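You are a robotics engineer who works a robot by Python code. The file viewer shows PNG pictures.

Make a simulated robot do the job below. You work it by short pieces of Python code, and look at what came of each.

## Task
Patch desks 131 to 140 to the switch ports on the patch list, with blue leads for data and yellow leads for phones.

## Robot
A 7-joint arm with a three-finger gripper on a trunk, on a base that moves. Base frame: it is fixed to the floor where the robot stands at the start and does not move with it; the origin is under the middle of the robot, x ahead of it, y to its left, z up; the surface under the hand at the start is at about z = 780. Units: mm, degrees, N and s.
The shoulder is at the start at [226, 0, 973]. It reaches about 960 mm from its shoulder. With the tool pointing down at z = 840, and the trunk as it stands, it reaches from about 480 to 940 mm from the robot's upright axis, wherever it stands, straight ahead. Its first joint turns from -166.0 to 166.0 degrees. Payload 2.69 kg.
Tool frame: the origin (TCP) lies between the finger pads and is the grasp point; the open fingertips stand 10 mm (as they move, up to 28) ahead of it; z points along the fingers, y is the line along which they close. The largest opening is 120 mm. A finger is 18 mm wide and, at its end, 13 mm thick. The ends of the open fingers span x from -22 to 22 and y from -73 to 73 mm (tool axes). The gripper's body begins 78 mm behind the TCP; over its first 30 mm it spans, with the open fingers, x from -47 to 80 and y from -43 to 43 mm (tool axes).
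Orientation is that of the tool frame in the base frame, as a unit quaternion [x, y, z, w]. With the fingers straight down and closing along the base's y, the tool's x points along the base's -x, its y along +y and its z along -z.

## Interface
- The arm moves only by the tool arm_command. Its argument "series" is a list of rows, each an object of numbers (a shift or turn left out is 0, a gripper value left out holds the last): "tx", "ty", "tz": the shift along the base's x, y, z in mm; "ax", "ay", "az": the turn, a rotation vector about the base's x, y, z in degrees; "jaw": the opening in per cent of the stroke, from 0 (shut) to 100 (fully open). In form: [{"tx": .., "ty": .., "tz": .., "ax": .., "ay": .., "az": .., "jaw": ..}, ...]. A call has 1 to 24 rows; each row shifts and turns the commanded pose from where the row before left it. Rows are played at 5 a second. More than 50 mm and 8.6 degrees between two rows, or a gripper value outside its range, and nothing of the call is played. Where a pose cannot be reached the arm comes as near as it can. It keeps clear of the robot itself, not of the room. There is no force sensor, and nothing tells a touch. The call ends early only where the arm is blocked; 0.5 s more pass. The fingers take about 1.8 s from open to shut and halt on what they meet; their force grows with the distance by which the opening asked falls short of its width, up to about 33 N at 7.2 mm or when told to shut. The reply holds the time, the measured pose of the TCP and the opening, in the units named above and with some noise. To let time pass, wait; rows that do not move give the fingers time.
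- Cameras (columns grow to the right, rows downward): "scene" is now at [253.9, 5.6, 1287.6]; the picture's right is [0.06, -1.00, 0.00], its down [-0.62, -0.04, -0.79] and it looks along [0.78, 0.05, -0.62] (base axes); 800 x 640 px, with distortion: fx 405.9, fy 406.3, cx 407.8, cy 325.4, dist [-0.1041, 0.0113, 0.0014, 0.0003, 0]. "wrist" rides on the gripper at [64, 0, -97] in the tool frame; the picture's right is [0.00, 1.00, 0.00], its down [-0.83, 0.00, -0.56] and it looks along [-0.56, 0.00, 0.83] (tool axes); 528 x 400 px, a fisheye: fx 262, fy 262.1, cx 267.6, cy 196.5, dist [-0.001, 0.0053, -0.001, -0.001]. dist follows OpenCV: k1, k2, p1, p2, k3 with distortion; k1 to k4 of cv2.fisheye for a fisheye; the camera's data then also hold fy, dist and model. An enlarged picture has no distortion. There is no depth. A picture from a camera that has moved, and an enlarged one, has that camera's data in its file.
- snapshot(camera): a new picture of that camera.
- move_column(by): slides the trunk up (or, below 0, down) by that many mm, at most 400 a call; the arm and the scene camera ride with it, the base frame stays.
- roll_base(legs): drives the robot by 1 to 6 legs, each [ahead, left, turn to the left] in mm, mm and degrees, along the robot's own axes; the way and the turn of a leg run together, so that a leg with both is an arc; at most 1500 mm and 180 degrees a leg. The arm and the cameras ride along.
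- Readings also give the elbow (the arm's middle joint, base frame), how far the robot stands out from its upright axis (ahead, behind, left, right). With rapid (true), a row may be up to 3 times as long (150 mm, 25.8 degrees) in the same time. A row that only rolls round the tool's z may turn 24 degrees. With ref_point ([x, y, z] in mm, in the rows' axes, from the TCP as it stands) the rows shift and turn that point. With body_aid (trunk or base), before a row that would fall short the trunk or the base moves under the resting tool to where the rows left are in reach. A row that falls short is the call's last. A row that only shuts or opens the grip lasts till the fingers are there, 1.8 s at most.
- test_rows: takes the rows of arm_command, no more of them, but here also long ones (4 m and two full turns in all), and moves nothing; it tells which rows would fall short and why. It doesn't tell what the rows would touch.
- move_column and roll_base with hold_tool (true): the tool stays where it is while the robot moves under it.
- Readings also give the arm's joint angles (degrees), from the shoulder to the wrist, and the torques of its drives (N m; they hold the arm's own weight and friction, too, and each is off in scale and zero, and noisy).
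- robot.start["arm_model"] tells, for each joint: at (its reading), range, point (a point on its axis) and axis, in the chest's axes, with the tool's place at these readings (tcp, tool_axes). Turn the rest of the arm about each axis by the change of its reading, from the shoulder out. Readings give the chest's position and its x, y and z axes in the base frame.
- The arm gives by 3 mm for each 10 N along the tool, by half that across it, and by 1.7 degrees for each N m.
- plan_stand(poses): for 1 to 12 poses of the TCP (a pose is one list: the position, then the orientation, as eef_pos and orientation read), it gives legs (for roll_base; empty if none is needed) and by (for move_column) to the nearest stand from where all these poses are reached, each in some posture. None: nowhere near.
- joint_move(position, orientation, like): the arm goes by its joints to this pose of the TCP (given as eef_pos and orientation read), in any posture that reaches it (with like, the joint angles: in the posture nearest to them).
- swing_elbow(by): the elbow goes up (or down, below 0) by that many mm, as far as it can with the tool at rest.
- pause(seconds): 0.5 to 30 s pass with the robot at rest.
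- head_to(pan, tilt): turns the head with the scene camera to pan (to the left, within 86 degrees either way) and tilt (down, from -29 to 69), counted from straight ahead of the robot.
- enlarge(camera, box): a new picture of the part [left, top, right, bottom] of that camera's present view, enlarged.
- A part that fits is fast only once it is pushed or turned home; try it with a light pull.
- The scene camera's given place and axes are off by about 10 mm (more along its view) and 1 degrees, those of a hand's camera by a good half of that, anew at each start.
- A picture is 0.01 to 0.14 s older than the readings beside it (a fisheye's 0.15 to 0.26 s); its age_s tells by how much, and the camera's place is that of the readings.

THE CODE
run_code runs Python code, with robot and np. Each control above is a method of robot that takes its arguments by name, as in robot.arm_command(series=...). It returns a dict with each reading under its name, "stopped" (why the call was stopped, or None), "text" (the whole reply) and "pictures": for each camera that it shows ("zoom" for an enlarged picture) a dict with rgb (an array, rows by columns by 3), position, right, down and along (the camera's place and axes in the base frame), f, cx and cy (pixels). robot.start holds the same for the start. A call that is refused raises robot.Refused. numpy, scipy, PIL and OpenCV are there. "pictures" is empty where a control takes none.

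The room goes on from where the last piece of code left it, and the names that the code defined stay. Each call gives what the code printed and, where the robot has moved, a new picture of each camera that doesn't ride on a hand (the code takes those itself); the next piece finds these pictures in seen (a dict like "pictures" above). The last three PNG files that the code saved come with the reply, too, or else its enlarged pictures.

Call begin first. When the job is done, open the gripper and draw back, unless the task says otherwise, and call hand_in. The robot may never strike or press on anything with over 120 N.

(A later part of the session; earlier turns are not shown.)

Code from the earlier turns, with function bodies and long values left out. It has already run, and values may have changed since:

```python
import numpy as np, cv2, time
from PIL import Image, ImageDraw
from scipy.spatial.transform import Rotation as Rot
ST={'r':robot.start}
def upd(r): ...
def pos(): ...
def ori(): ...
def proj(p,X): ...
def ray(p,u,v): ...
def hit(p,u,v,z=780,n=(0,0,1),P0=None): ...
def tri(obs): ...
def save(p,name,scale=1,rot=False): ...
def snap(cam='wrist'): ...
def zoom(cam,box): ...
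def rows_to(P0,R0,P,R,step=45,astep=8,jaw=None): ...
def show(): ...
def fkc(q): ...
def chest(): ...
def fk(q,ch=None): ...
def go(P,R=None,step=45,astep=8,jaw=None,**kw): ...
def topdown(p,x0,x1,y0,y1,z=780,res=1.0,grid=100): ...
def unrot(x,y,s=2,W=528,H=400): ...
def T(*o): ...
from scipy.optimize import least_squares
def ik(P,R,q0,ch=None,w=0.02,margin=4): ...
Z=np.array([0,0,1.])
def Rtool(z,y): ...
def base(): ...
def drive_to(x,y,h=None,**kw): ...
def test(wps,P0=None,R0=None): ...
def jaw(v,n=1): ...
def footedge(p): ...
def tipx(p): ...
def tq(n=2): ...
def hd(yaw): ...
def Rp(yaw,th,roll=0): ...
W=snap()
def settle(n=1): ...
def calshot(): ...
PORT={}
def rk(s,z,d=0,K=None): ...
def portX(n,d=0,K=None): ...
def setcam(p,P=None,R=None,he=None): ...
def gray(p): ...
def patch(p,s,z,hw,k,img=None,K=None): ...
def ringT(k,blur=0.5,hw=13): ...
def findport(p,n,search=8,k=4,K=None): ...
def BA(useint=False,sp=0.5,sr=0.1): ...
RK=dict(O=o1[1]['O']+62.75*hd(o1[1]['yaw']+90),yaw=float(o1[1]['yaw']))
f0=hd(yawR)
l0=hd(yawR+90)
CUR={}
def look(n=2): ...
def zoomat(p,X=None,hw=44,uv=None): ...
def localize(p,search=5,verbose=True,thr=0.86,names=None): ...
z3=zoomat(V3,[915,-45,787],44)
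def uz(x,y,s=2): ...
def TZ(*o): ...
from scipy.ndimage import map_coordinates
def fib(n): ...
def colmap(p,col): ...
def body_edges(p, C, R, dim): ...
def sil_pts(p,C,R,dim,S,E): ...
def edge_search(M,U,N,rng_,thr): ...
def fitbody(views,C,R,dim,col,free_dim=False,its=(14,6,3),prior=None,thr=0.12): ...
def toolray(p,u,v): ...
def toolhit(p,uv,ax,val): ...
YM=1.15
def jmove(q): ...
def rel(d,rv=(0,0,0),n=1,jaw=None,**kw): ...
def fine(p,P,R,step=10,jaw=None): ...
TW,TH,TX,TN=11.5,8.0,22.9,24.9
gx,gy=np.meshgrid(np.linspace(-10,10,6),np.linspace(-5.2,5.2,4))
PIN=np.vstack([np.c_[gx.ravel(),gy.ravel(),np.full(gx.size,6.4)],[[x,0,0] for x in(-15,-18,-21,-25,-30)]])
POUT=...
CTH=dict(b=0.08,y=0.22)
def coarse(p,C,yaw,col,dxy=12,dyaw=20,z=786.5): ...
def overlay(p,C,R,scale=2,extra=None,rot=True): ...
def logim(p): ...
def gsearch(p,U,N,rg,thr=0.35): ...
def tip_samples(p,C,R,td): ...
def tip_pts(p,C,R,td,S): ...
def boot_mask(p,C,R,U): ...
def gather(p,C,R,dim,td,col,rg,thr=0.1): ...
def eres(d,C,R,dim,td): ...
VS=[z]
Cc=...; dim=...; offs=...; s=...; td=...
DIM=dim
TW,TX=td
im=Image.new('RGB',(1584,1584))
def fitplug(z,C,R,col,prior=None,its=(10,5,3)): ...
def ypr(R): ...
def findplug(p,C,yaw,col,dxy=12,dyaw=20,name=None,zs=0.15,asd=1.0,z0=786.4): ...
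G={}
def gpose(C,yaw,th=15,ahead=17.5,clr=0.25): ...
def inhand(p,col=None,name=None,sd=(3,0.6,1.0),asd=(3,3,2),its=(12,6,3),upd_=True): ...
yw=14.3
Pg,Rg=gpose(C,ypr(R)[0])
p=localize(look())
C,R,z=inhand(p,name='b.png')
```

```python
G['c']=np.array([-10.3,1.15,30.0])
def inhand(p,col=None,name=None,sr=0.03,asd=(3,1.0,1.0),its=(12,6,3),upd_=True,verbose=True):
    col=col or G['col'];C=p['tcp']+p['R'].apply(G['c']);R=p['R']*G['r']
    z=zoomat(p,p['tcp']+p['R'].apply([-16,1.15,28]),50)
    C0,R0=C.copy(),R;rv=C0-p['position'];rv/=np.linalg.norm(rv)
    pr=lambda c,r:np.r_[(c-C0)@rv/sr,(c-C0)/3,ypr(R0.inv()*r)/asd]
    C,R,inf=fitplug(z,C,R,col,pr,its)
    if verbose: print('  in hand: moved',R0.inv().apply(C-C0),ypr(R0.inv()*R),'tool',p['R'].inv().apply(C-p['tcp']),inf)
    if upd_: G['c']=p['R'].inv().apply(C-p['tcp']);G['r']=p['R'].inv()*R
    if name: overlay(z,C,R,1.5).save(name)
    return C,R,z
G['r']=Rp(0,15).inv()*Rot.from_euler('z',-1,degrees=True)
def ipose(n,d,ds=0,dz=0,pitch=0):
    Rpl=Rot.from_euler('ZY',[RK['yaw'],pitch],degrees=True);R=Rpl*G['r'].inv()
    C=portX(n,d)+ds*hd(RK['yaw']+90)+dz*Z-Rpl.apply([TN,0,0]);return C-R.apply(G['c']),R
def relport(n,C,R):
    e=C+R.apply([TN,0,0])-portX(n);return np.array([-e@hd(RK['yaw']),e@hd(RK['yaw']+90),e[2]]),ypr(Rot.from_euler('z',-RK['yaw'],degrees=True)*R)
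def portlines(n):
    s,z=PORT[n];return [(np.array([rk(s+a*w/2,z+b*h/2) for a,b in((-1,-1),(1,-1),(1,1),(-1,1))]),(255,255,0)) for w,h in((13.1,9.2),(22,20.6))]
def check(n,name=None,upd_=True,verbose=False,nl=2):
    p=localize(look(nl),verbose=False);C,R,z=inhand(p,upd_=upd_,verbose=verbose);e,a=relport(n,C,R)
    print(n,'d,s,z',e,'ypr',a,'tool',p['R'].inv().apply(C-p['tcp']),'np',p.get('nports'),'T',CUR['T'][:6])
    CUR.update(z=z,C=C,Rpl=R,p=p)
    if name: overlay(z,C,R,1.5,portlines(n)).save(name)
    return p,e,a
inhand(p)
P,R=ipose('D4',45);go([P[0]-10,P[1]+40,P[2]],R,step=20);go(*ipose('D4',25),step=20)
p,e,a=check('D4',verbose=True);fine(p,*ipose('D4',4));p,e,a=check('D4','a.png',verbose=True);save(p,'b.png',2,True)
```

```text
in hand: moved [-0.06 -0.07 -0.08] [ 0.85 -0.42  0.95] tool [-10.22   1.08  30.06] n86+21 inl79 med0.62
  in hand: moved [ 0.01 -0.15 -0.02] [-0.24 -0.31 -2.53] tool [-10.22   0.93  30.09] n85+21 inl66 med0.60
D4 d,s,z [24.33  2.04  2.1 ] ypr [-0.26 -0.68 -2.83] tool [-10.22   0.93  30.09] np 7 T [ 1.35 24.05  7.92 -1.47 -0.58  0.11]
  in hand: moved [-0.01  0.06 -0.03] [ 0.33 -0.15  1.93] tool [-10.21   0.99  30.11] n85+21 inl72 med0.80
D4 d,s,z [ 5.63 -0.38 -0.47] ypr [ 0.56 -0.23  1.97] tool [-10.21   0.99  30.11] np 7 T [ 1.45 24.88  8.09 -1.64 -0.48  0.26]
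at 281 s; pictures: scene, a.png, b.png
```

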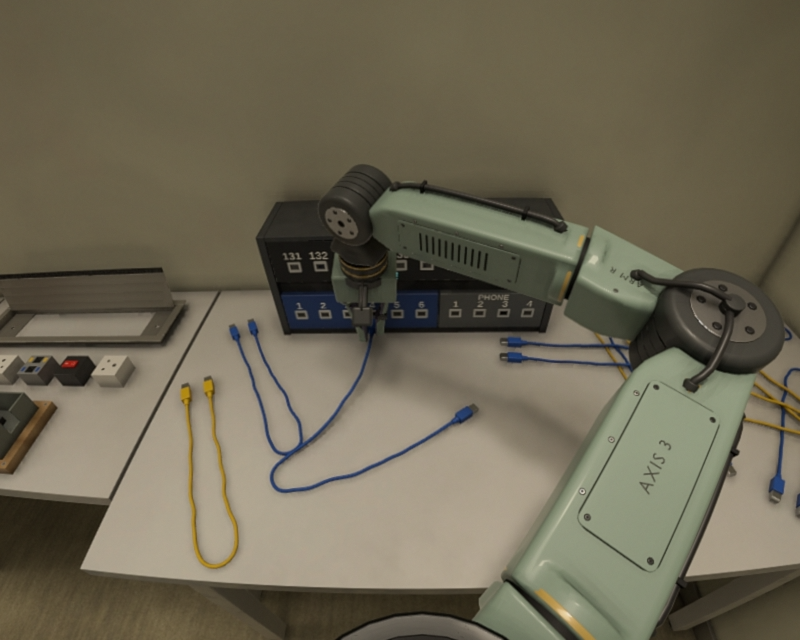

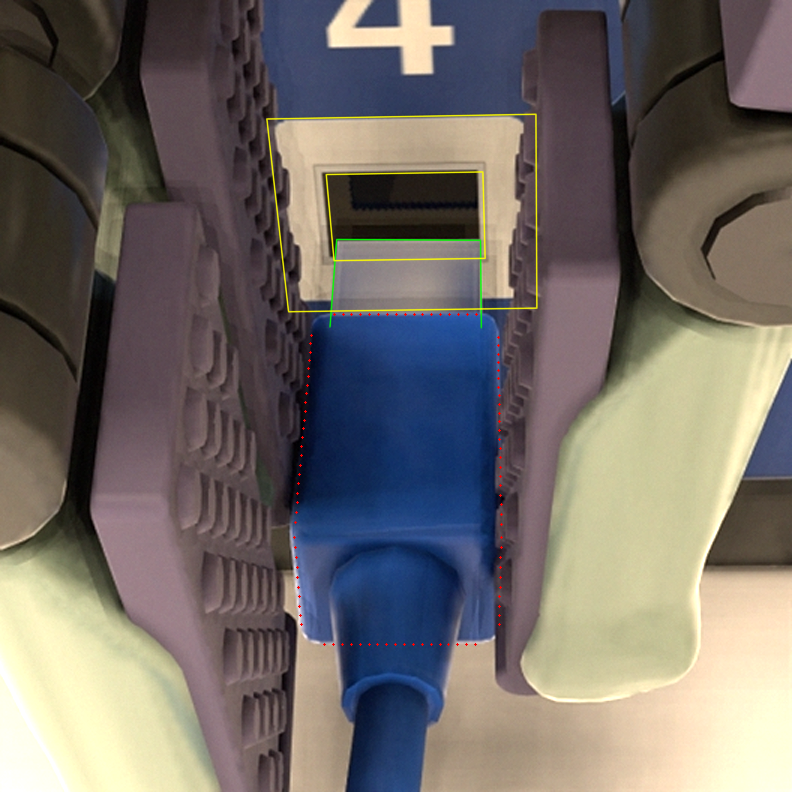

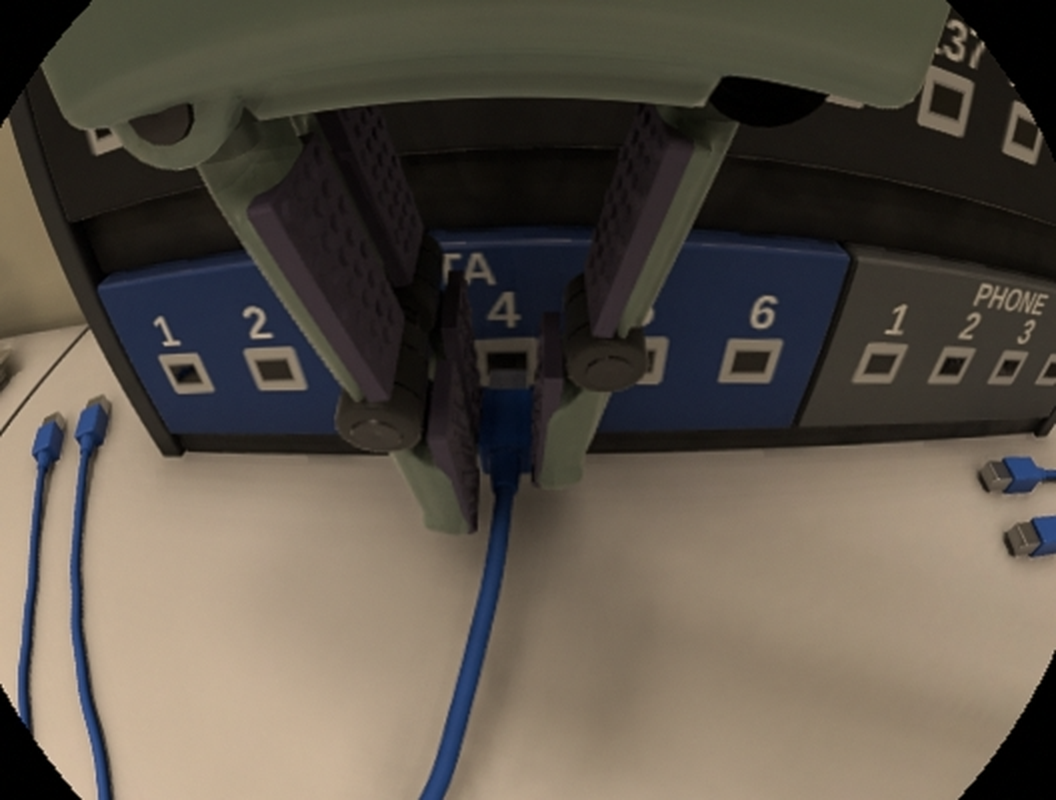

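```python
def inhand(p,col=None,name=None,sr=0.03,its=(12,6,3),upd_=True,verbose=True):
    col=col or G['col'];C=p['tcp']+p['R'].apply(G['c']);R=p['R']*G['r']
    z=zoomat(p,p['tcp']+p['R'].apply([-16,1.15,28]),50)
    C0,R0=C.copy(),R;rv=C0-p['position'];rv/=np.linalg.norm(rv);yt=p['R'].apply([0,1,0]);td=(TW,TX)
    for rg in its:
        D=gather(z,C,R,DIM,td,col,rg);w=np.r_[np.where(abs(D[2][:,1])>1,1.0,0.3),np.ones(len(D[5]))*1.5]
        def un(x): return C+x[:3],R*Rot.from_rotvec(x[3:],degrees=True)
        def res(x):
            c,r=un(x);e=eres(D,c,r,DIM,td)/0.6;k=max(1.5,rg/2);e=np.sign(e)*k*np.sqrt(np.log1p((e/k)**2))
            M=r.as_matrix()
            return np.r_[e*w,(c-C0)@rv/sr,(c-C0)/3,np.degrees(M[:,2]@yt)/0.05,np.degrees(M[:,0]@yt)/0.7,ypr(R0.inv()*r)[1]/1.0]
        C,R=un(least_squares(res,np.zeros(6)).x)
    e=eres(D,C,R,DIM,td);inf=f"n{len(D[1])}+{len(D[5])} tipmed{np.median(abs(e[len(D[1]):])):.2f} med{np.median(abs(e)):.2f}"
    if verbose: print('  in hand: moved',R0.inv().apply(C-C0),ypr(R0.inv()*R),'tool',p['R'].inv().apply(C-p['tcp']),inf)
    if upd_: G['c']=p['R'].inv().apply(C-p['tcp']);G['r']=p['R'].inv()*R
    if name: overlay(z,C,R,1.5).save(name)
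    return C,R,z
def holefit(z,n):
    s,zc=PORT[n];g=-np.log(cv2.GaussianBlur(z['rgb'].astype(np.float32).mean(2),(0,0),0.7)+25);out=[]
    for pts,nv in(([(6.55,h) for h in(3.8,3.2,2.6,2.0)],(1,0)),([(-6.55,h) for h in(3.8,3.2,2.6,2.0)],(-1,0)),([(w,4.6) for w in(-4,-2,0,2,4)],(0,1))):
        U=proj(z,[rk(s+a,zc+b) for a,b in pts]);V=proj(z,[rk(s+a+nv[0],zc+b+nv[1]) for a,b in pts])-U;k=np.linalg.norm(V,axis=1);N=V/k[:,None]
        ok,Q=edge_search(g,U,N,7,0.25);t=((Q-U)*N).sum(1)/k
        out.append(np.median(t[ok]) if ok.sum()>=2 else np.nan)
    return np.array(out)
def check(n,name=None,upd_=True,verbose=False,nl=2,hole=True):
    p=localize(look(nl),verbose=False);C,R,z=inhand(p,upd_=upd_,verbose=verbose);e,a=relport(n,C,R);h=np.full(3,np.nan)
    if hole and 0<e[0]<15:
        h=holefit(z,n)
        if np.isfinite(h[:2]).all() and abs(h[0]+h[1])<0.7:
            d=(h[0]-h[1])/2;e[1]-=d;p['tcp']=p['tcp']-d*hd(RK['yaw']+90)
    print(n,'d,s,z',e,'ypr',a,'tool',G['c'],'np',p.get('nports'),'hole',h,'T',CUR['T'][:6])
    CUR.update(z=z,C=C,Rpl=R,p=p)
    if name: overlay(z,C,R,1.5,portlines(n)).save(name)
    return p,e,a
p,e,a=check('D4',verbose=True);fine(p,*ipose('D4',3));p,e,a=check('D4',verbose=True)
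for i in range(5):
    rel(-(1.2-e[0])*f0-e[1]*l0-e[2]*Z);p,e,a=check('D4','a.png')
    if abs(e[1])<0.25 and abs(e[2])<0.7 and e[0]<2: break
```

```text
in hand: moved [ 0.   -0.03 -0.  ] [ 0.1  -0.04 -0.37] tool [-10.21   0.96  30.11] n85+21 tipmed0.25 med0.94
D4 d,s,z [ 5.63 -0.74 -0.48] ypr [ 0.65 -0.29  1.59] tool [-10.21   0.96  30.11] np 7 hole [ 0.33 -0.47  0.16] T [ 1.6  24.69  8.09 -1.53 -0.48  0.24]
  in hand: moved [-0.01  0.05 -0.02] [-0.15 -0.11  0.  ] tool [-10.19   1.01  30.13] n85+20 tipmed0.27 med0.99
D4 d,s,z [ 2.77 -0.59  0.08] ypr [-0.01  0.14  0.09] tool [-10.19   1.01  30.13] np 7 hole [ 0.32 -0.47  0.11] T [ 1.39 24.99  8.25 -1.79 -0.54  0.22]
D4 d,s,z [0.75 0.3  0.07] ypr [-0.19  0.23  0.11] tool [-10.22   0.97  30.12] np 7 hole [ 0.34 -0.48  0.18] T [ 1.54 25.19  8.07 -1.59 -0.49  0.18]
D4 d,s,z [0.75 0.29 0.1 ] ypr [-0.21  0.2   0.11] tool [-10.21   0.97  30.13] np 7 hole [ 0.34 -0.47  0.19] T [ 1.51 25.04  7.98 -1.72 -0.5   0.22]
D4 d,s,z [1.74 0.27 0.1 ] ypr [-0.49  0.19  0.12] tool [-10.21   1.09  30.13] np 7 hole [ 0.3  -0.44  0.26] T [ 1.33 25.15  8.18 -1.66 -0.5   0.2 ]
D4 d,s,z [ 0.76  0.29 -0.09] ypr [-0.23  0.17  0.08] tool [-10.22   0.96  30.14] np 7 hole [ 0.33 -0.47  0.13] T [ 1.47 25.15  8.34 -1.68 -0.53  0.19]
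D4 d,s,z [ 0.74  0.26 -0.09] ypr [-0.2   0.18  0.08] tool [-10.22   0.94  30.14] np 7 hole [ 0.33 -0.48  0.14] T [ 1.5  25.23  8.05 -1.62 -0.5   0.2 ]
at 290 s; pictures: scene, a.png
```

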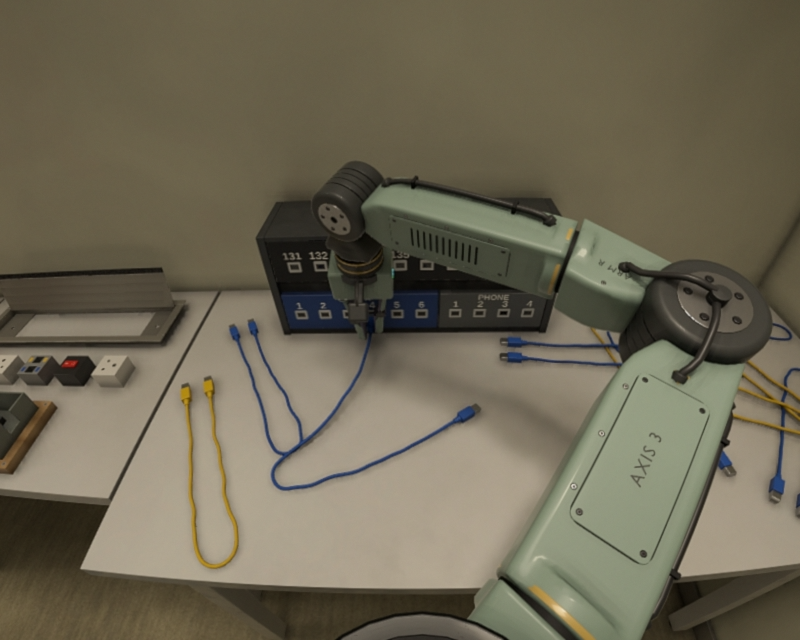

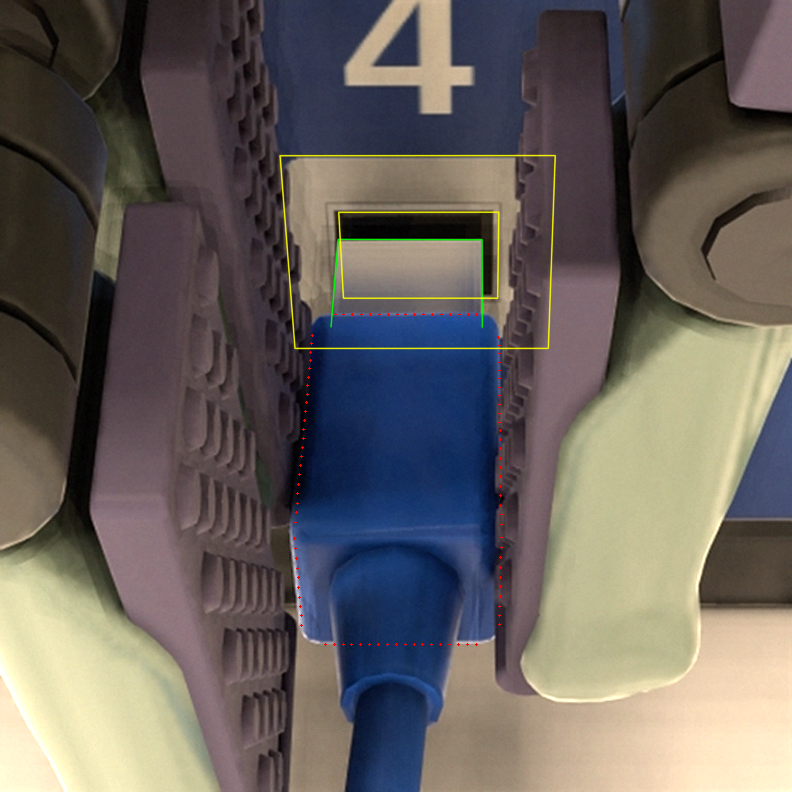

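```python
def force(T,T0,q=None):
    p,R,pts,axs=fk(ST['r']['joint angles']);X=CUR.get('C',p)
    J=np.array([np.cross(axs[i],X-pts[i])/1000 for i in range(7)]);w=1/np.array([.2,.35,.2,.15,.03,.03,.03])
    F=np.linalg.lstsq(J*w[:,None],(T-T0)*w,rcond=None)[0];return np.array([F@f0,F@l0,F[2]])
T0=CUR['T'].copy();d0=e[0];cmd=0
rel(0.5*l0)
for i in range(5):
    rel(2*f0);cmd+=2;p,e,a=check('D4','a.png');lag=e[0]-(d0-cmd);print('   lag %.1f'%lag,'F',force(CUR['T'],T0))
    if lag>2: break
```

```text
D4 d,s,z [-0.23  0.66 -0.15] ypr [-0.11  0.1   0.09] tool [-10.21   0.89  30.15] np 7 hole [nan nan nan] T [ 1.58 25.25  8.05 -1.48 -0.48  0.23]
   lag 1.0 F [ 0.01  0.13 -0.05]
D4 d,s,z [-2.84  0.72 -0.66] ypr [-0.17  2.19  0.07] tool [-10.42   0.92  30.01] np 7 hole [nan nan nan] T [ 1.67 24.25  7.19 -1.84 -0.66  0.31]
   lag 0.4 F [ 1.5   0.12 -2.54]
D4 d,s,z [-3.39  0.68 -1.07] ypr [-0.03  4.2   0.11] tool [-10.58   0.91  29.9 ] np 7 hole [nan nan nan] T [ 1.4  25.44  8.31 -2.14 -1.02  0.55]
   lag 1.9 F [ 2.41  0.33 -0.02]
D4 d,s,z [-6.37  0.48 -4.4 ] ypr [-0.49 13.23 -0.03] tool [-11.42   0.96  29.39] np 7 hole [nan nan nan] T [ 1.57 25.04  7.84 -1.98 -0.99  0.55]
   lag 0.9 F [ 2.66  0.36 -1.21]
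D4 d,s,z [-7.53  0.48 -5.78] ypr [ 0.01 17.63  0.08] tool [-11.92   0.76  29.09] np 7 hole [nan nan nan] T [ 1.9  25.57  7.71 -2.77 -1.67  0.91]
   lag 1.7 F [ 5.88  0.33 -1.89]
at 298 s; pictures: scene, a.png
```

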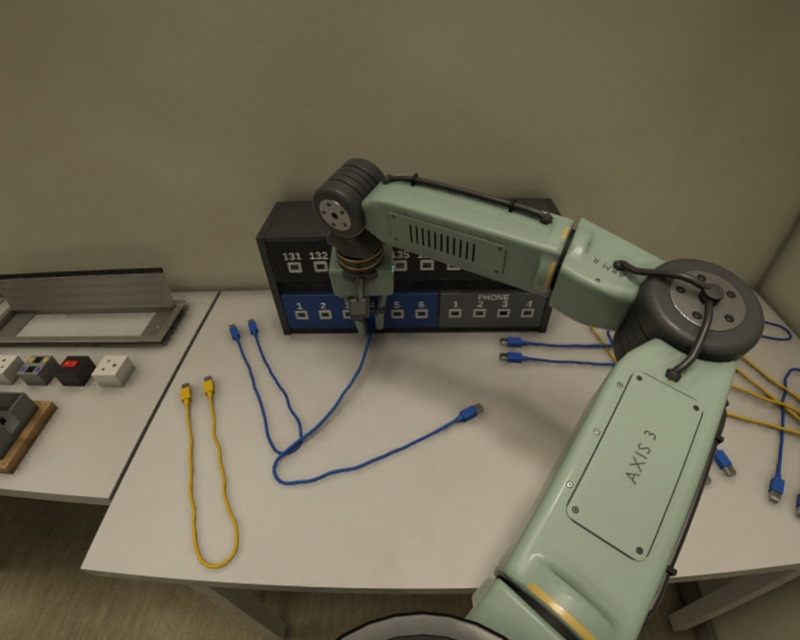

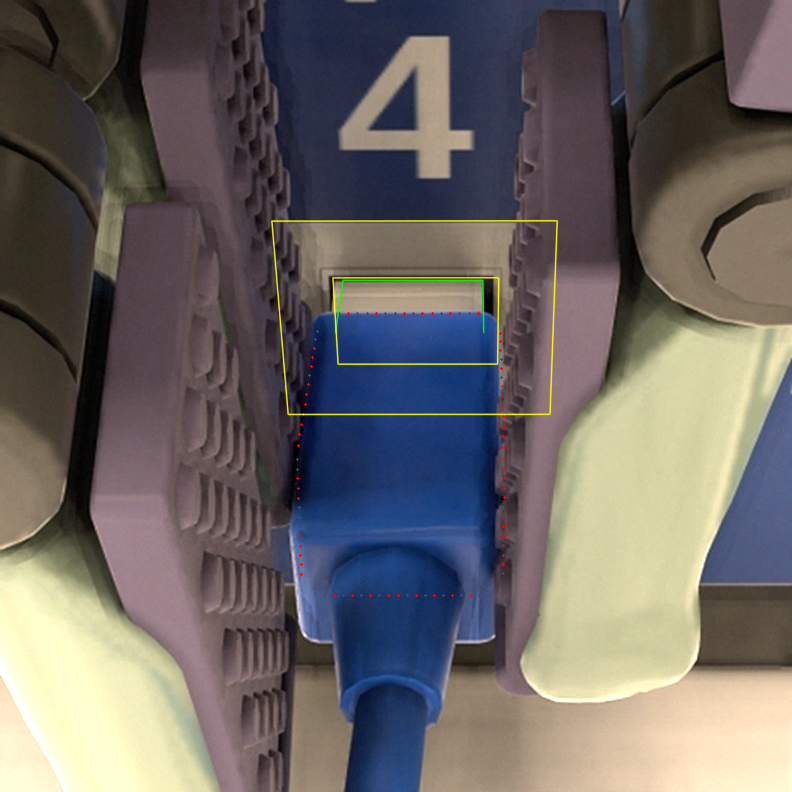

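```python
G['c']=np.array([-10.22,0.96,30.14]);G['r']=Rp(0,15).inv()*Rot.from_euler('ZY',[-0.3,-1.2],degrees=True)
def bodyedges(z,C,R,col,rg=14):
    # shift in px of the body's front-top edge and rear-bottom edge, as mm along the plug
    out=[]
    for sx,sz,ys in((1,1,np.linspace(-.7,.7,9)),(-1,-1,[-1,-.92,.92,1])):
        S=np.array([[sx,y,sz] for y in ys],float);E=np.tile([0,2.,0],(len(S),1));U=sil_pts(z,C,R,DIM,S,E);V=sil_pts(z,C+R.apply([sx,0,0]),R,DIM,S,E)-U
        k=np.linalg.norm(V,axis=1);N=V/k[:,None];ok,Q=edge_search(colmap(z,col),U,N,rg,0.08);t=((Q-U)*N).sum(1)/k*sx
        out.append(np.median(t[ok]) if ok.sum()>=2 else np.nan)
    return np.array(out)
def check2(n,name=None,T0=None,verbose=True):
    p=localize(look(2),verbose=False,search=4);C=p['tcp']+p['R'].apply(G['c']);R=p['R']*G['r'];z=zoomat(p,p['tcp']+p['R'].apply([-16,1.15,28]),50)
    b=bodyedges(z,C+R.apply([G.get('slip',0),0,0]),R,G['col'])+G.get('slip',0)
    if np.isfinite(b[0]): G['slip']=b[0]
    C=C+R.apply([G.get('slip',0),0,0]);e,a=relport(n,C,R);CUR.update(z=z,C=C,Rpl=R,p=p);F=force(CUR['T'],T0) if T0 is not None else np.zeros(3)
    if verbose: print(n,'d,s,z',e,'ypr',a,'slip',b,'np',p.get('nports'),'F',F)
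    if name: overlay(z,C,R,1.5,portlines(n)).save(name)
    return p,e,F
G['slip']=0
p,e,F=check2('D4',T0=T0)
for i in range(8):
    rel(1.5*f0);cmd+=1.5;p,e,F=check2('D4','a.png',T0);print('   lag %.1f'%(e[0]-(d0-cmd)))
    if F[0]>17 or e[0]<-13: break
```

```text
D4 d,s,z [-7.36  0.6   0.29] ypr [-0.21  0.11  0.13] slip [0.06 0.44] np 7 F [ 5.68  0.39 -1.64]
D4 d,s,z [-8.15  0.63  0.35] ypr [-0.23  0.28  0.15] slip [0.09 0.43] np 7 F [ 8.18  0.63 -2.23]
   lag 2.6
D4 d,s,z [-8.5   0.59  0.3 ] ypr [-0.22  0.35  0.12] slip [0.06 0.43] np 7 F [ 9.21  0.83 -1.52]
   lag 3.8
D4 d,s,z [-10.49   0.64   0.31] ypr [-0.23  0.33  0.11] slip [0.02 0.43] np 7 F [ 8.69  1.03 -1.42]
   lag 3.3
D4 d,s,z [-12.16   0.67   0.25] ypr [-0.38  0.32 -0.02] slip [0.06 0.44] np 7 F [ 8.87  3.26 -1.82]
   lag 3.1
D4 d,s,z [-13.18   0.68   0.3 ] ypr [-0.21  0.44  0.08] slip [0.1  0.44] np 7 F [10.61  2.1  -1.6 ]
   lag 3.6
at 307 s; pictures: scene, a.png
```

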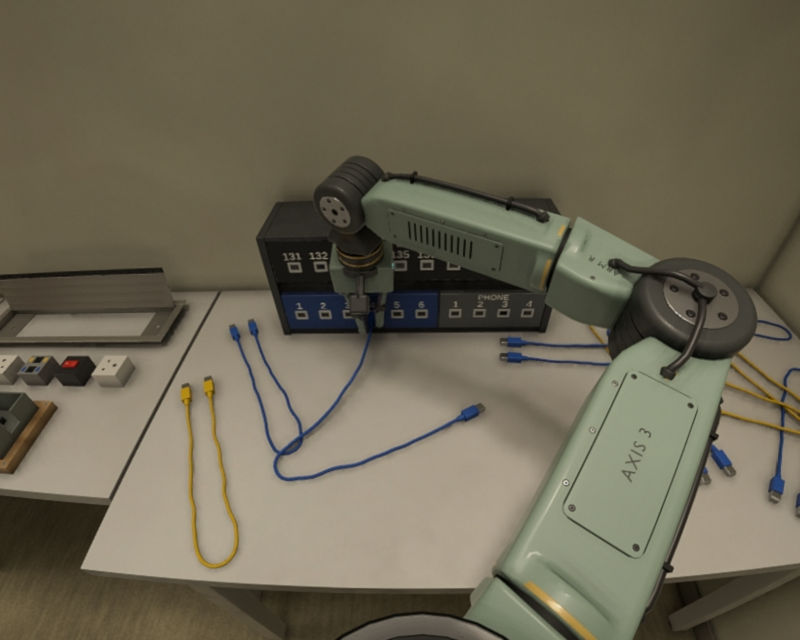

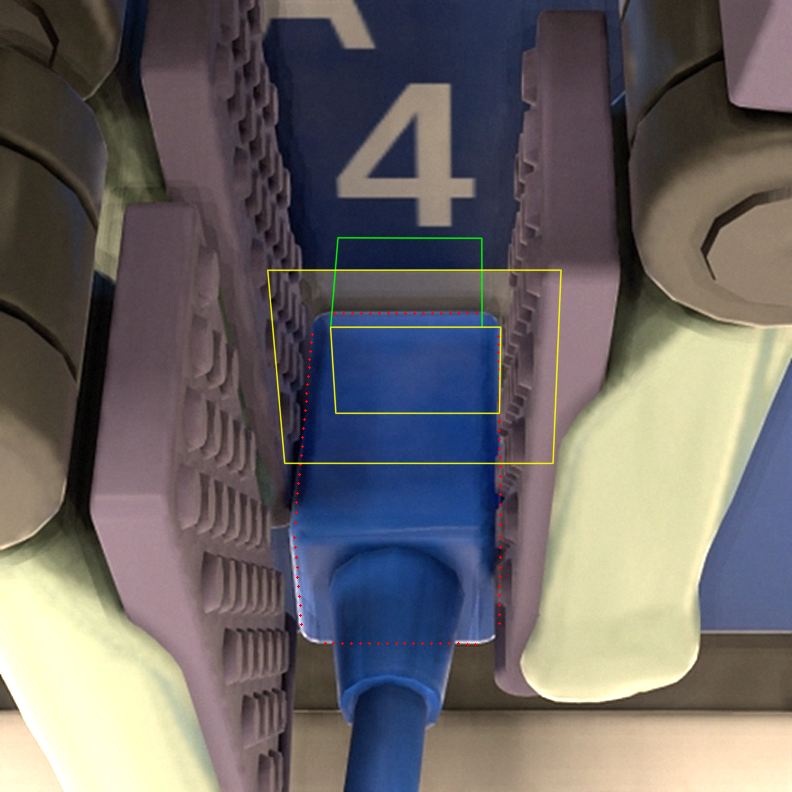

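```python
rel(1.5*f0);cmd+=1.5;p,e,F=check2('D4',None,T0);lag=e[0]-(d0-cmd);print(lag)
rel(-lag*f0,n=2);p,e,F=check2('D4',None,T0)
for i in range(2):
    rel(-1*f0);p,e,F=check2('D4',None,T0)
```

```text
D4 d,s,z [-13.29   0.71   0.27] ypr [-0.16  0.56  0.05] slip [0.13 0.45] np 7 F [13.41  2.5  -2.4 ]
4.970302414923985
D4 d,s,z [-13.28   0.7    0.32] ypr [-0.15 -0.12  0.16] slip [0.14 0.43] np 7 F [ 0.88 -0.16 -1.28]
D4 d,s,z [-13.26   0.7    0.33] ypr [-0.15 -0.22  0.17] slip [0.14 0.43] np 7 F [-3.54 -0.97  0.76]
D4 d,s,z [-13.24   0.68   0.34] ypr [-0.18 -0.52  0.21] slip [0.15 0.43] np 7 F [-6.05 -1.24 -1.08]
at 312 s; pictures: scene, 532_zoom.png, 537_zoom.png, 542_zoom.png
```

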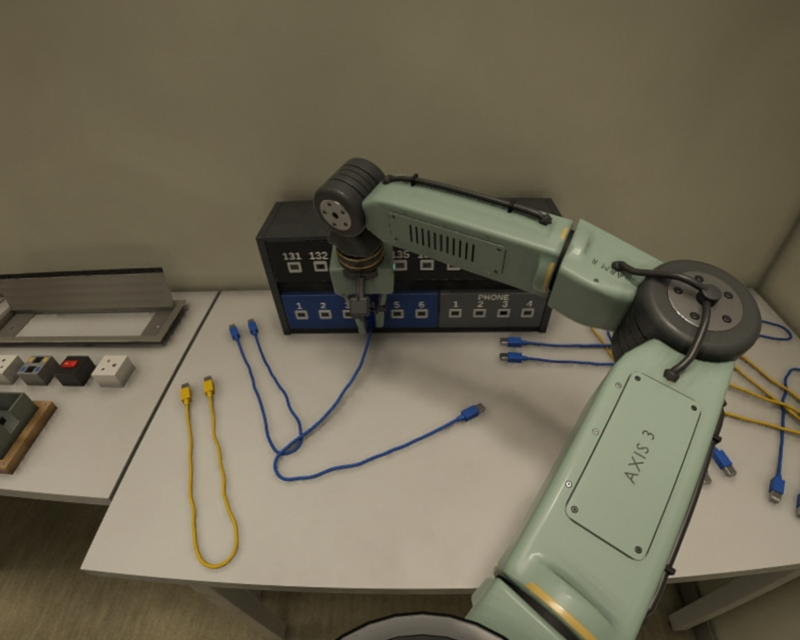

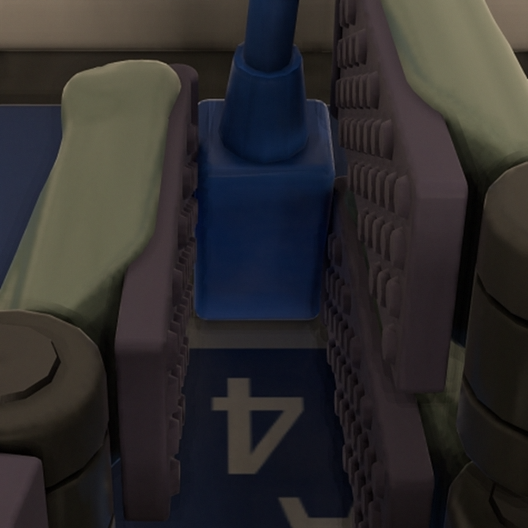

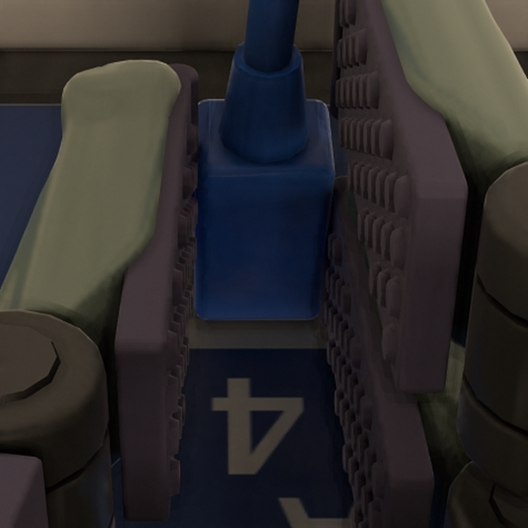

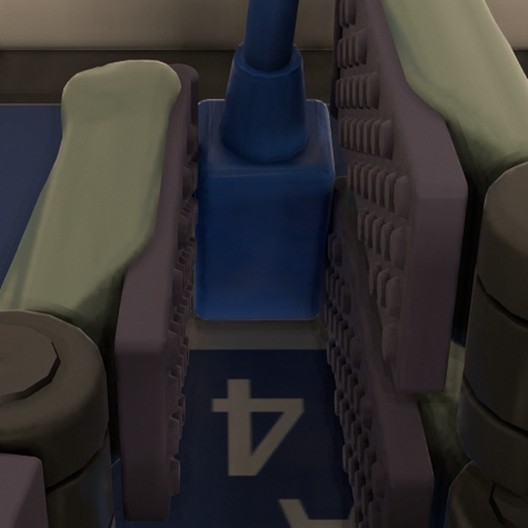

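```python
rel(3*f0);jaw(19);rel(-8*f0+14*Z,n=2);rel(-50*f0+40*Z,n=3)
DONE=['D4']
p=localize(look());z=zoomat(p,portX('D4',10),60);save(z,'a.png',1.5,True)
go([870,390,880],Rp(33,15),jaw=19);p=localize(look());C,R,z=findplug(p,[928,428],33,'b',name='b.png');save(p,'c.png',2,True)
```

```text
loc 12 ports [ 0.34 -0.18  0.59  0.11 -0.03 -0.05] rms 0.04
loc 4 ports [ 0.15  0.21  0.67 -0.11 -0.19 -0.06] rms 0.04
plug [926.89 428.7  786.41] ypr [34.31 -0.35 -0.88] score 2.00 n58+21 inl79 med0.14
at 318 s; pictures: scene, a.png, b.png, c.png
```

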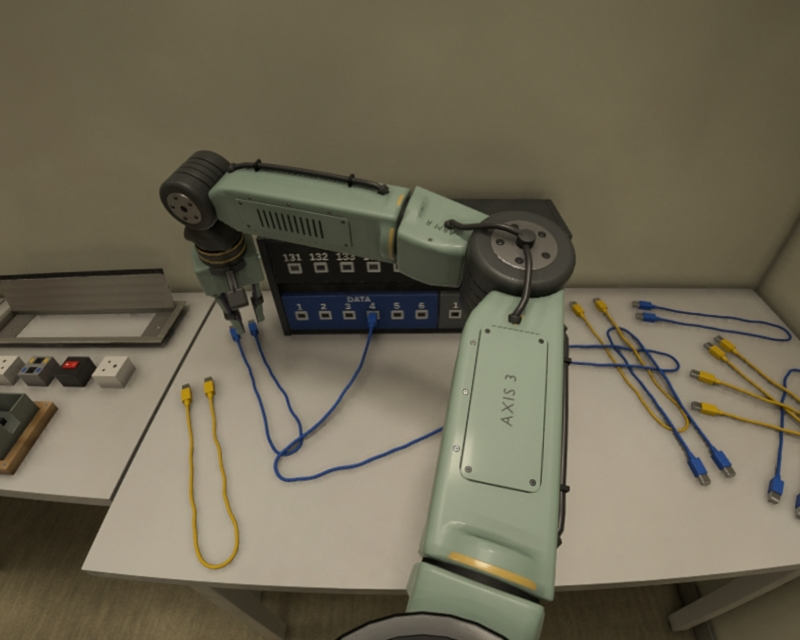

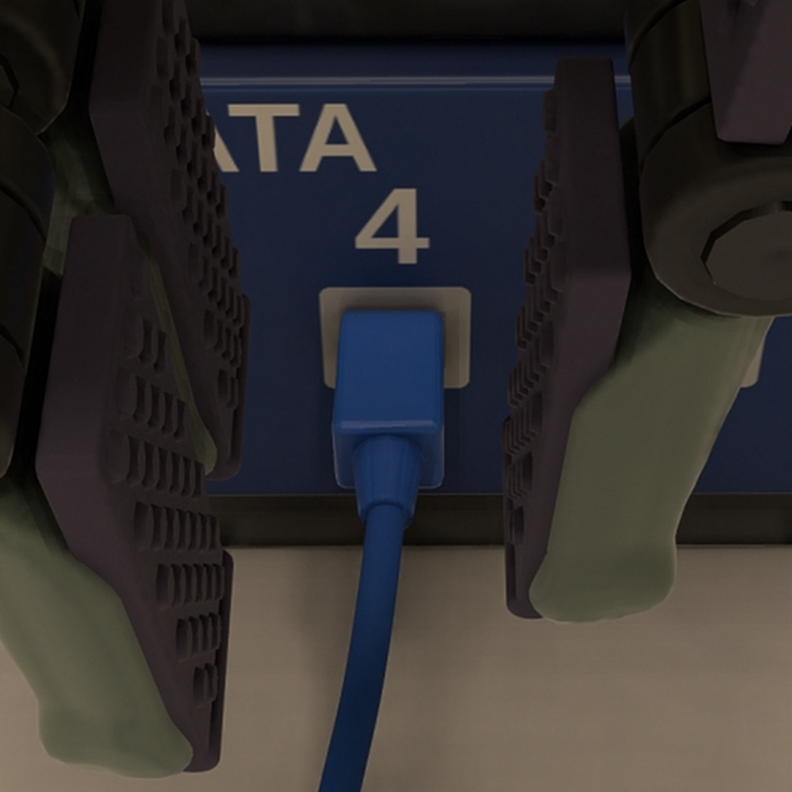

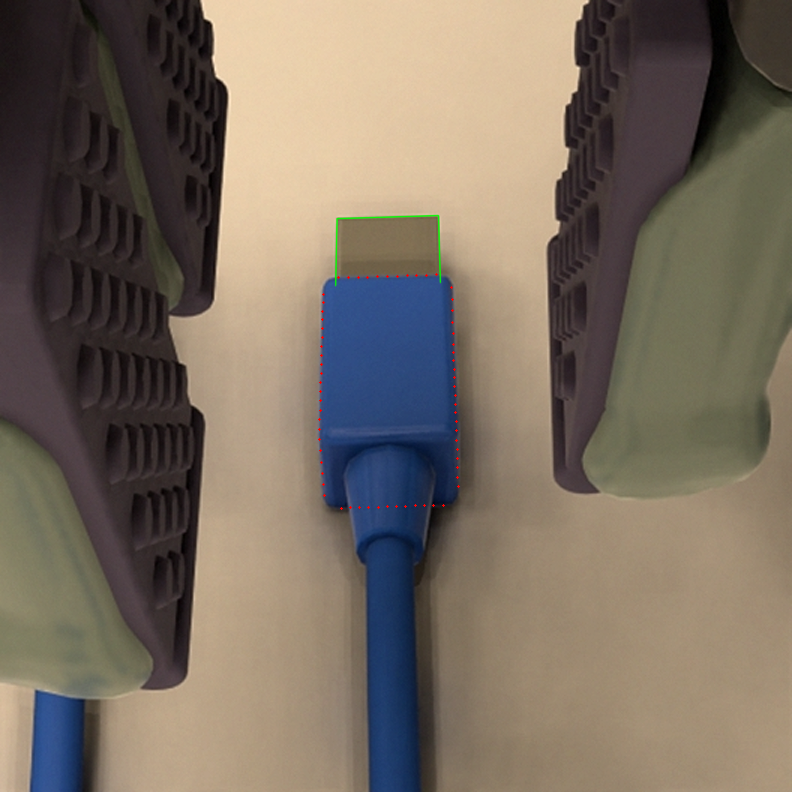

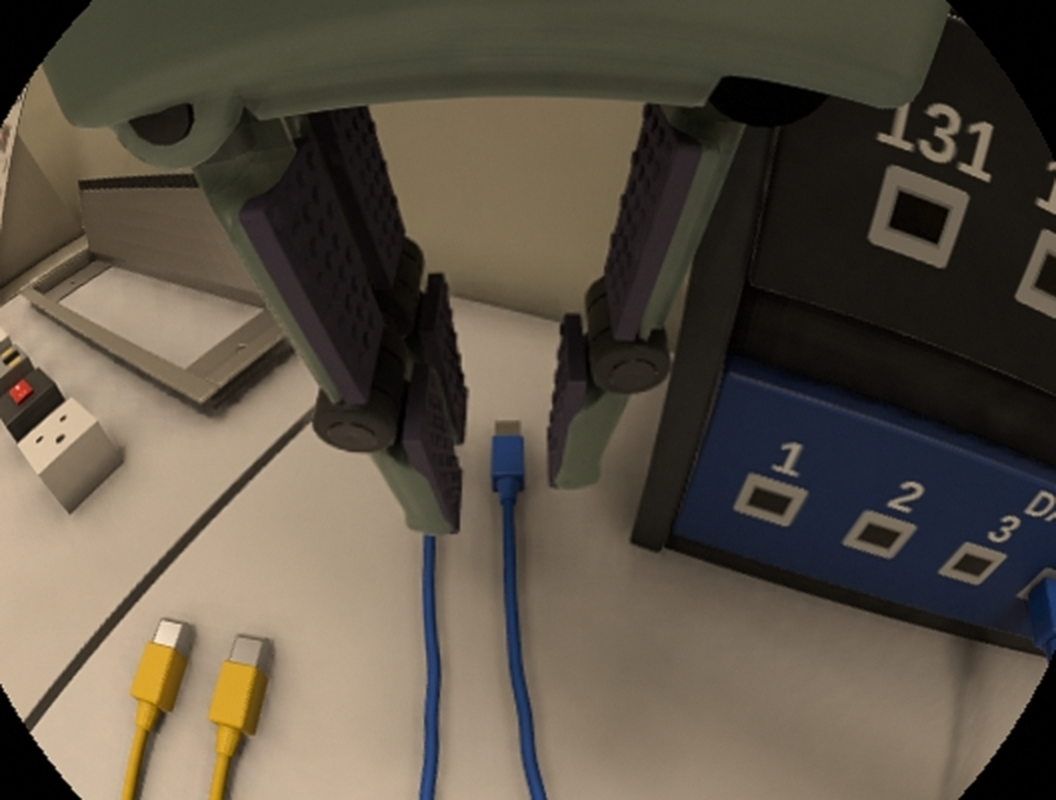

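```python
def torack(X): X=np.array(X)-RK['O'];return np.stack([-X@hd(RK['yaw']),X@hd(RK['yaw']+90),X[...,2]],-1)
print(torack(hit(p,*unrot(631,542),780)),torack(hit(p,*unrot(660,550),780)))
print(torack(hit(z3,*uz(330,153),780)),torack(hit(z3,*uz(392,116),780)),torack(hit(z3,*uz(297,153),780)))
Ww=setcam(W);print('top',torack(hit(Ww,*unrot(885,163),n=f0,P0=rk(0,0,8))),torack(hit(Ww,*unrot(37,203),n=f0,P0=rk(0,0,8))))
print('wall',torack(hit(p,*unrot(500,308),780)))
go([720,60,1130],Rp(-90,0),jaw=19);S=snap('scene');settle();show()
upd(robot.head_to(pan=-3,tilt=15));uv=proj(snap('scene'),pos()+[0,0,100])[0];a=zoom('scene',[uv[0]-250,uv[1]-200,uv[0]+250,uv[1]+200]);save(a,'a.png',1.3);HS=a;HS['tcp']=pos();HS['R']=ori()
upd(robot.head_to(pan=0,tilt=42))
```

```text
[ -1.92 238.74 780.  ] [ -2.85 226.42 780.  ]
[  -2.51 -228.7   780.  ] [  -2.09 -239.76  780.  ] [  -5.48 -227.29  780.  ]
top [   8.   -233.18  980.49] [  8.   228.31 979.83]
wall [-138.79  369.78  780.  ]
!! out of reach, approached as far as the arm can: row 16 (row 16: the arm would meet the robot's body; short by 19.0 mm and 5.0 degrees)
t 322.6 pos [724.6, 74.8, 1124.1] q [0.675, 0.738, -0.002, 0.004] gap 22.5 J [68.9, 121.7, -49.6, 102.8, 134.0, -115.1, 147.6] elbow [556.8, -190.8, 1186.8]
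at 325 s; pictures: scene, a.png
```

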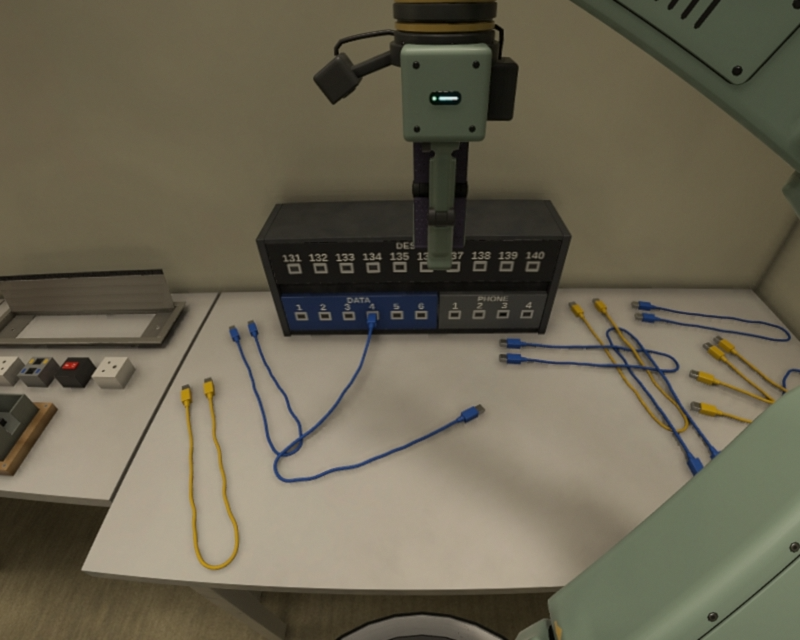

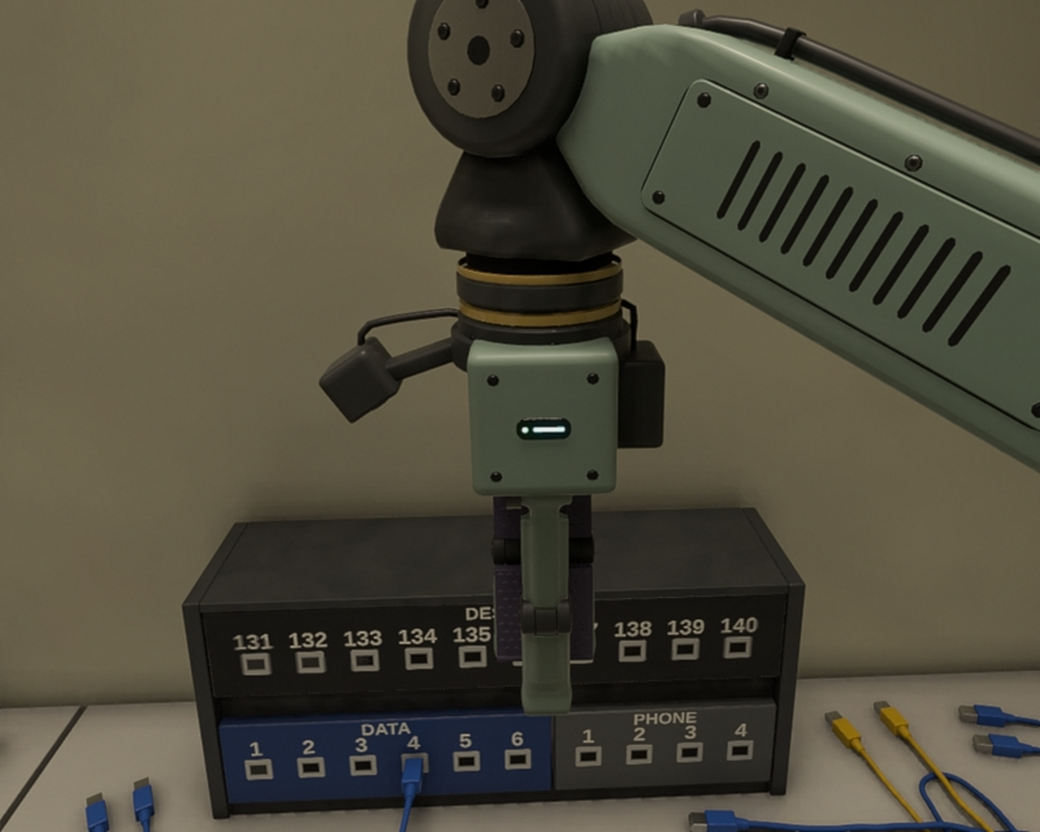

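```python
def boxpts(x0,x1,y0,y1,z0,z1,st=7):
    g=[np.linspace(a,b,max(2,int(abs(b-a)/st)+1)) for a,b in((x0,x1),(y0,y1),(z0,z1))];return np.stack(np.meshgrid(*g),-1).reshape(-1,3)
def cyl(r,z0,z1): return np.array([[r*np.cos(a),r*np.sin(a),z] for a in np.linspace(0,6.28,20) for z in np.linspace(z0,z1,5)])
HB=np.vstack([boxpts(-28,28,-43,43,-137,-78),boxpts(-47,-28,-24,24,-128,-86),boxpts(52,84,-14,14,-122,-88),cyl(37,-165,-135),cyl(46,-200,-165)])
def handpts(gap):
    h=gap/2;return np.vstack([HB,boxpts(-22,22,h,h+14,-20,27),boxpts(-9,9,-h-14,-h,-20,27),boxpts(-24,24,h+3,h+22,-35,-15),boxpts(-11,11,-h-22,-h-3,-35,-15),boxpts(-22,22,h+8,max(h+20,38),-78,-35),boxpts(-9,9,-max(h+20,38),-h-8,-78,-35)])
def envdist(X):
    r=torack(X);q=np.stack([r[:,0],abs(r[:,1])-239,r[:,2]-981],1);dr=np.linalg.norm(np.maximum(q,0),axis=1)+np.minimum(q.max(1),0)
    return np.stack([dr,r[:,0]+139,r[:,1]+744],1)
def clear(P,R,gap=23,q0=None,verbose=True,ch=None):
    dh=envdist(P+R.apply(handpts(gap))).min(0)
    q,err=ik(np.array(P,float),R,np.array(ST['r']['joint angles']) if q0 is None else q0,ch,margin=1);pts=fk(q,ch)[2]
    fa=np.linspace(pts[3],pts[5],12);da=np.minimum(envdist(fa).min(0)-45,envdist(pts[[3,5]]).min(0)-[72,72,72] if 0 else np.minimum(envdist(pts[[3]])[0]-75,envdist(pts[[5]])[0]-55))
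    if verbose: print('clear hand(rack,back,right)',np.round(dh),'arm',np.round(da),'ik err %.1f'%err,np.round(q))
    return min(dh.min(),da.min()),err,q
def pick(C,yaw,col,th=15,jw=19,hover=45,name='a.png',dxy=12,dyaw=20,ahead=17.5,lift=20,z0=786.4,useloc=True):
    L=(lambda p:localize(p,verbose=False)) if useloc else (lambda p:p)
    Pg,Rg=gpose(C,yaw,th,ahead)
    go(Pg+[0,0,hover],Rg,jaw=jw);p=L(look());C,R,z=findplug(p,C,yaw,col,dxy,dyaw,z0=z0);Pg,Rg=gpose(C,ypr(R)[0],th,ahead)
    fine(p,Pg+[0,0,15],Rg);p=L(look(3));C,R,z=findplug(p,C,ypr(R)[0],col,4,6,z0=z0);Pg,Rg=gpose(C,ypr(R)[0],th,ahead);T0=CUR['T']
    fine(p,Pg,Rg,step=5);p=L(look(3));C,R,z=findplug(p,C,ypr(R)[0],col,3,4,z0=z0);Pg,Rg=gpose(C,ypr(R)[0],th,ahead);e=p['tcp']-Pg
    CUR['C']=p['tcp'];print('at grip: err fwd,lat,z',np.array([e@hd(yaw),e@hd(yaw+90),e[2]]),'F',force(CUR['T'],T0))
    if abs(e@hd(yaw))>0.8 or e[2]>0.7 or abs(e@hd(yaw+90))>1.5:
        fine(p,Pg,Rg);p=L(look(3));C,R,z=findplug(p,C,ypr(R)[0],col,3,4,z0=z0);Pg,Rg=gpose(C,ypr(R)[0],th,ahead);e=p['tcp']-Pg;print('   now',np.array([e@hd(yaw),e@hd(yaw+90),e[2]]))
    c=p['R'].inv().apply(C-p['tcp']);c[1]=1.0
    G.clear();G.update(col=col,c=c,r=Rp(0,th).inv()*Rot.from_euler('Y',ypr(R)[1]*0.5,degrees=True),slip=0)
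    jaw(0);rel([0,0,lift],n=4);p=L(look());print('gap',ST['r']['finger_gap']);inhand(p,name=name);print('   plug ypr in tool',ypr(Rp(0,th)*G['r']))
def insert(n,name='b.png',pre=30):
    go(*ipose(n,pre),step=20);p,e,a=check(n,verbose=True);fine(p,*ipose(n,5));p,e,a=check(n)
    fine(p,*ipose(n,2.5));p,e,a=check(n)
    for i in range(5):
        if abs(e[1])<0.35 and abs(e[2])<0.8 and e[0]<2.3: break
        rel(-(1.4-e[0])*f0-e[1]*l0-e[2]*Z);p,e,a=check(n)
    overlay(CUR['z'],CUR['C'],CUR['Rpl'],1.5,portlines(n)).save(name)
    if abs(e[1])>0.6 or abs(e[2])>1.5 or abs(a).max()>2.5: print('NOT ALIGNED');return False
    CUR.update(T0=CUR['T'].copy(),d0=e[0],cmd=0);return push(n,e)
def push(n,e,name='c.png'):
    T0=CUR['T0'];d0=CUR['d0'];G['slip']=G.get('slip',0)
    for i in range(14):
        st=2.0 if e[0]>-3 else (3.0 if e[0]>-10 else 1.5)
        prev=e[0];rel(st*f0,n=2);CUR['cmd']+=st;p,e,F=check2(n,name,T0);lag=e[0]-(d0-CUR['cmd'])
        if e[0]>-3 and F[0]>6: print('BLOCKED at the mouth, lag',lag);rel(-(lag+2.5)*f0,n=2);return False
        if F[0]>19 or abs(G['slip'])>2: break
        if e[0]<-12.5 and F[0]>12 and prev-e[0]<0.4: break
    CUR['lag']=lag
    if e[0]>-12.5: print('NOT HOME',e,'lag',lag);rel(-(lag-1)*f0,n=2);return False
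    dh=e[0];rel(-(lag+1.7)*f0,n=3);p,e,F=check2(n,name,T0)
    if e[0]-dh>0.4: print('CAME BACK');return False
    rel(3.2*f0);jaw(19);rel(-8*f0+14*Z,n=2);rel(-50*f0+35*Z,n=3);DONE.append(n);print('SEATED',n,'depth %.2f'%-dh,'pull %.1f N'%-F[0]);return True
Pg,Rg=gpose([926.9,428.7],34.3);clear(Pg,Rg);clear(Pg+[0,0,45],Rg);clear(Pg+[-40,-20,45],Rg)
Pg,Rg=gpose([912,460],37);clear(Pg,Rg)
clear(*ipose('D1',-13.3),15)
```

```text
clear hand(rack,back,right) [  5. 107. 968.] arm [ 29. 138. 606.] ik err 0.0 [ 15.  98. -90.  86.  88. -80.  44.]
clear hand(rack,back,right) [  5. 107. 968.] arm [ 65. 138. 609.] ik err 0.0 [ 15. 101. -86.  84.  90. -84.  43.]
clear hand(rack,back,right) [ 17. 150. 953.] arm [ 87. 180. 579.] ik err 0.0 [ 19. 102. -85.  95.  91. -84.  49.]
clear hand(rack,back,right) [ 34. 117. 998.] arm [ 48. 147. 630.] ik err 0.0 [ 11.  98. -90.  84.  88. -80.  44.]
clear hand(rack,back,right) [  1. 140. 894.] arm [ 79. 169. 535.] ik err 0.0 [ 27. 103. -86.  98.  91. -88.  71.]
at 325 s; pictures: none, as the robot has not moved
```

```python
_go=go
def pathclear(P0,R0,P,R,gap):
    rv=(R*R0.inv()).as_rotvec();H=handpts(gap);n=int(max(np.linalg.norm(np.array(P)-P0)/8,np.linalg.norm(rv)*20))+2
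    return min(envdist(P0+(np.array(P)-P0)*t+(Rot.from_rotvec(rv*t)*R0).apply(H)).min() for t in np.linspace(0,1,n)[1:])
def go(P,R=None,step=45,astep=8,jaw=None,margin=2.5,**kw):
    R=R if R is not None else ori();c=pathclear(pos(),ori(),P,R,max(ST['r']['finger_gap'],(jaw or 0)*1.2))
    if c<margin: raise RuntimeError('path clearance %.1f'%c)
    return _go(P,R,step,astep,jaw,**kw)
go([760,200,1000],Rp(-20,10));go([830,400,900],Rp(34,15),jaw=19)
pick([926.9,428.7],34.3,'b')
go(pos()+[-55,-20,15],ori(),step=15)
```

```text
plug [926.63 428.63 786.19] ypr [34.38 -0.91 -0.31] score 2.00 n58+17 inl75 med0.23
few ports 1
plug [927.57 427.97 786.34] ypr [34.38 -0.99 -0.12] score 2.00 n73+20 inl83 med0.30
few ports 1
plug [924.81 427.87 785.8 ] ypr [34.38 -0.14  0.07] score 2.00 n73+21 inl65 med0.57
at grip: err fwd,lat,z [ 1.    0.25 -0.6 ] F [-0.8  -0.99 -2.25]
few ports 1
plug [925.79 428.45 786.02] ypr [34.49 -0.47 -0.37] score 2.00 n73+21 inl76 med0.35
   now [-1.2  -0.06  0.63]
few ports 1
gap 14.6
  in hand: moved [0.37 0.22 0.39] [-0.35 -0.56 -0.  ] tool [-11.58   1.22  30.54] n85+21 tipmed0.16 med0.37
   plug ypr in tool [-0.35 -0.8  -0.  ]
at 343 s; pictures: scene, a.png
```

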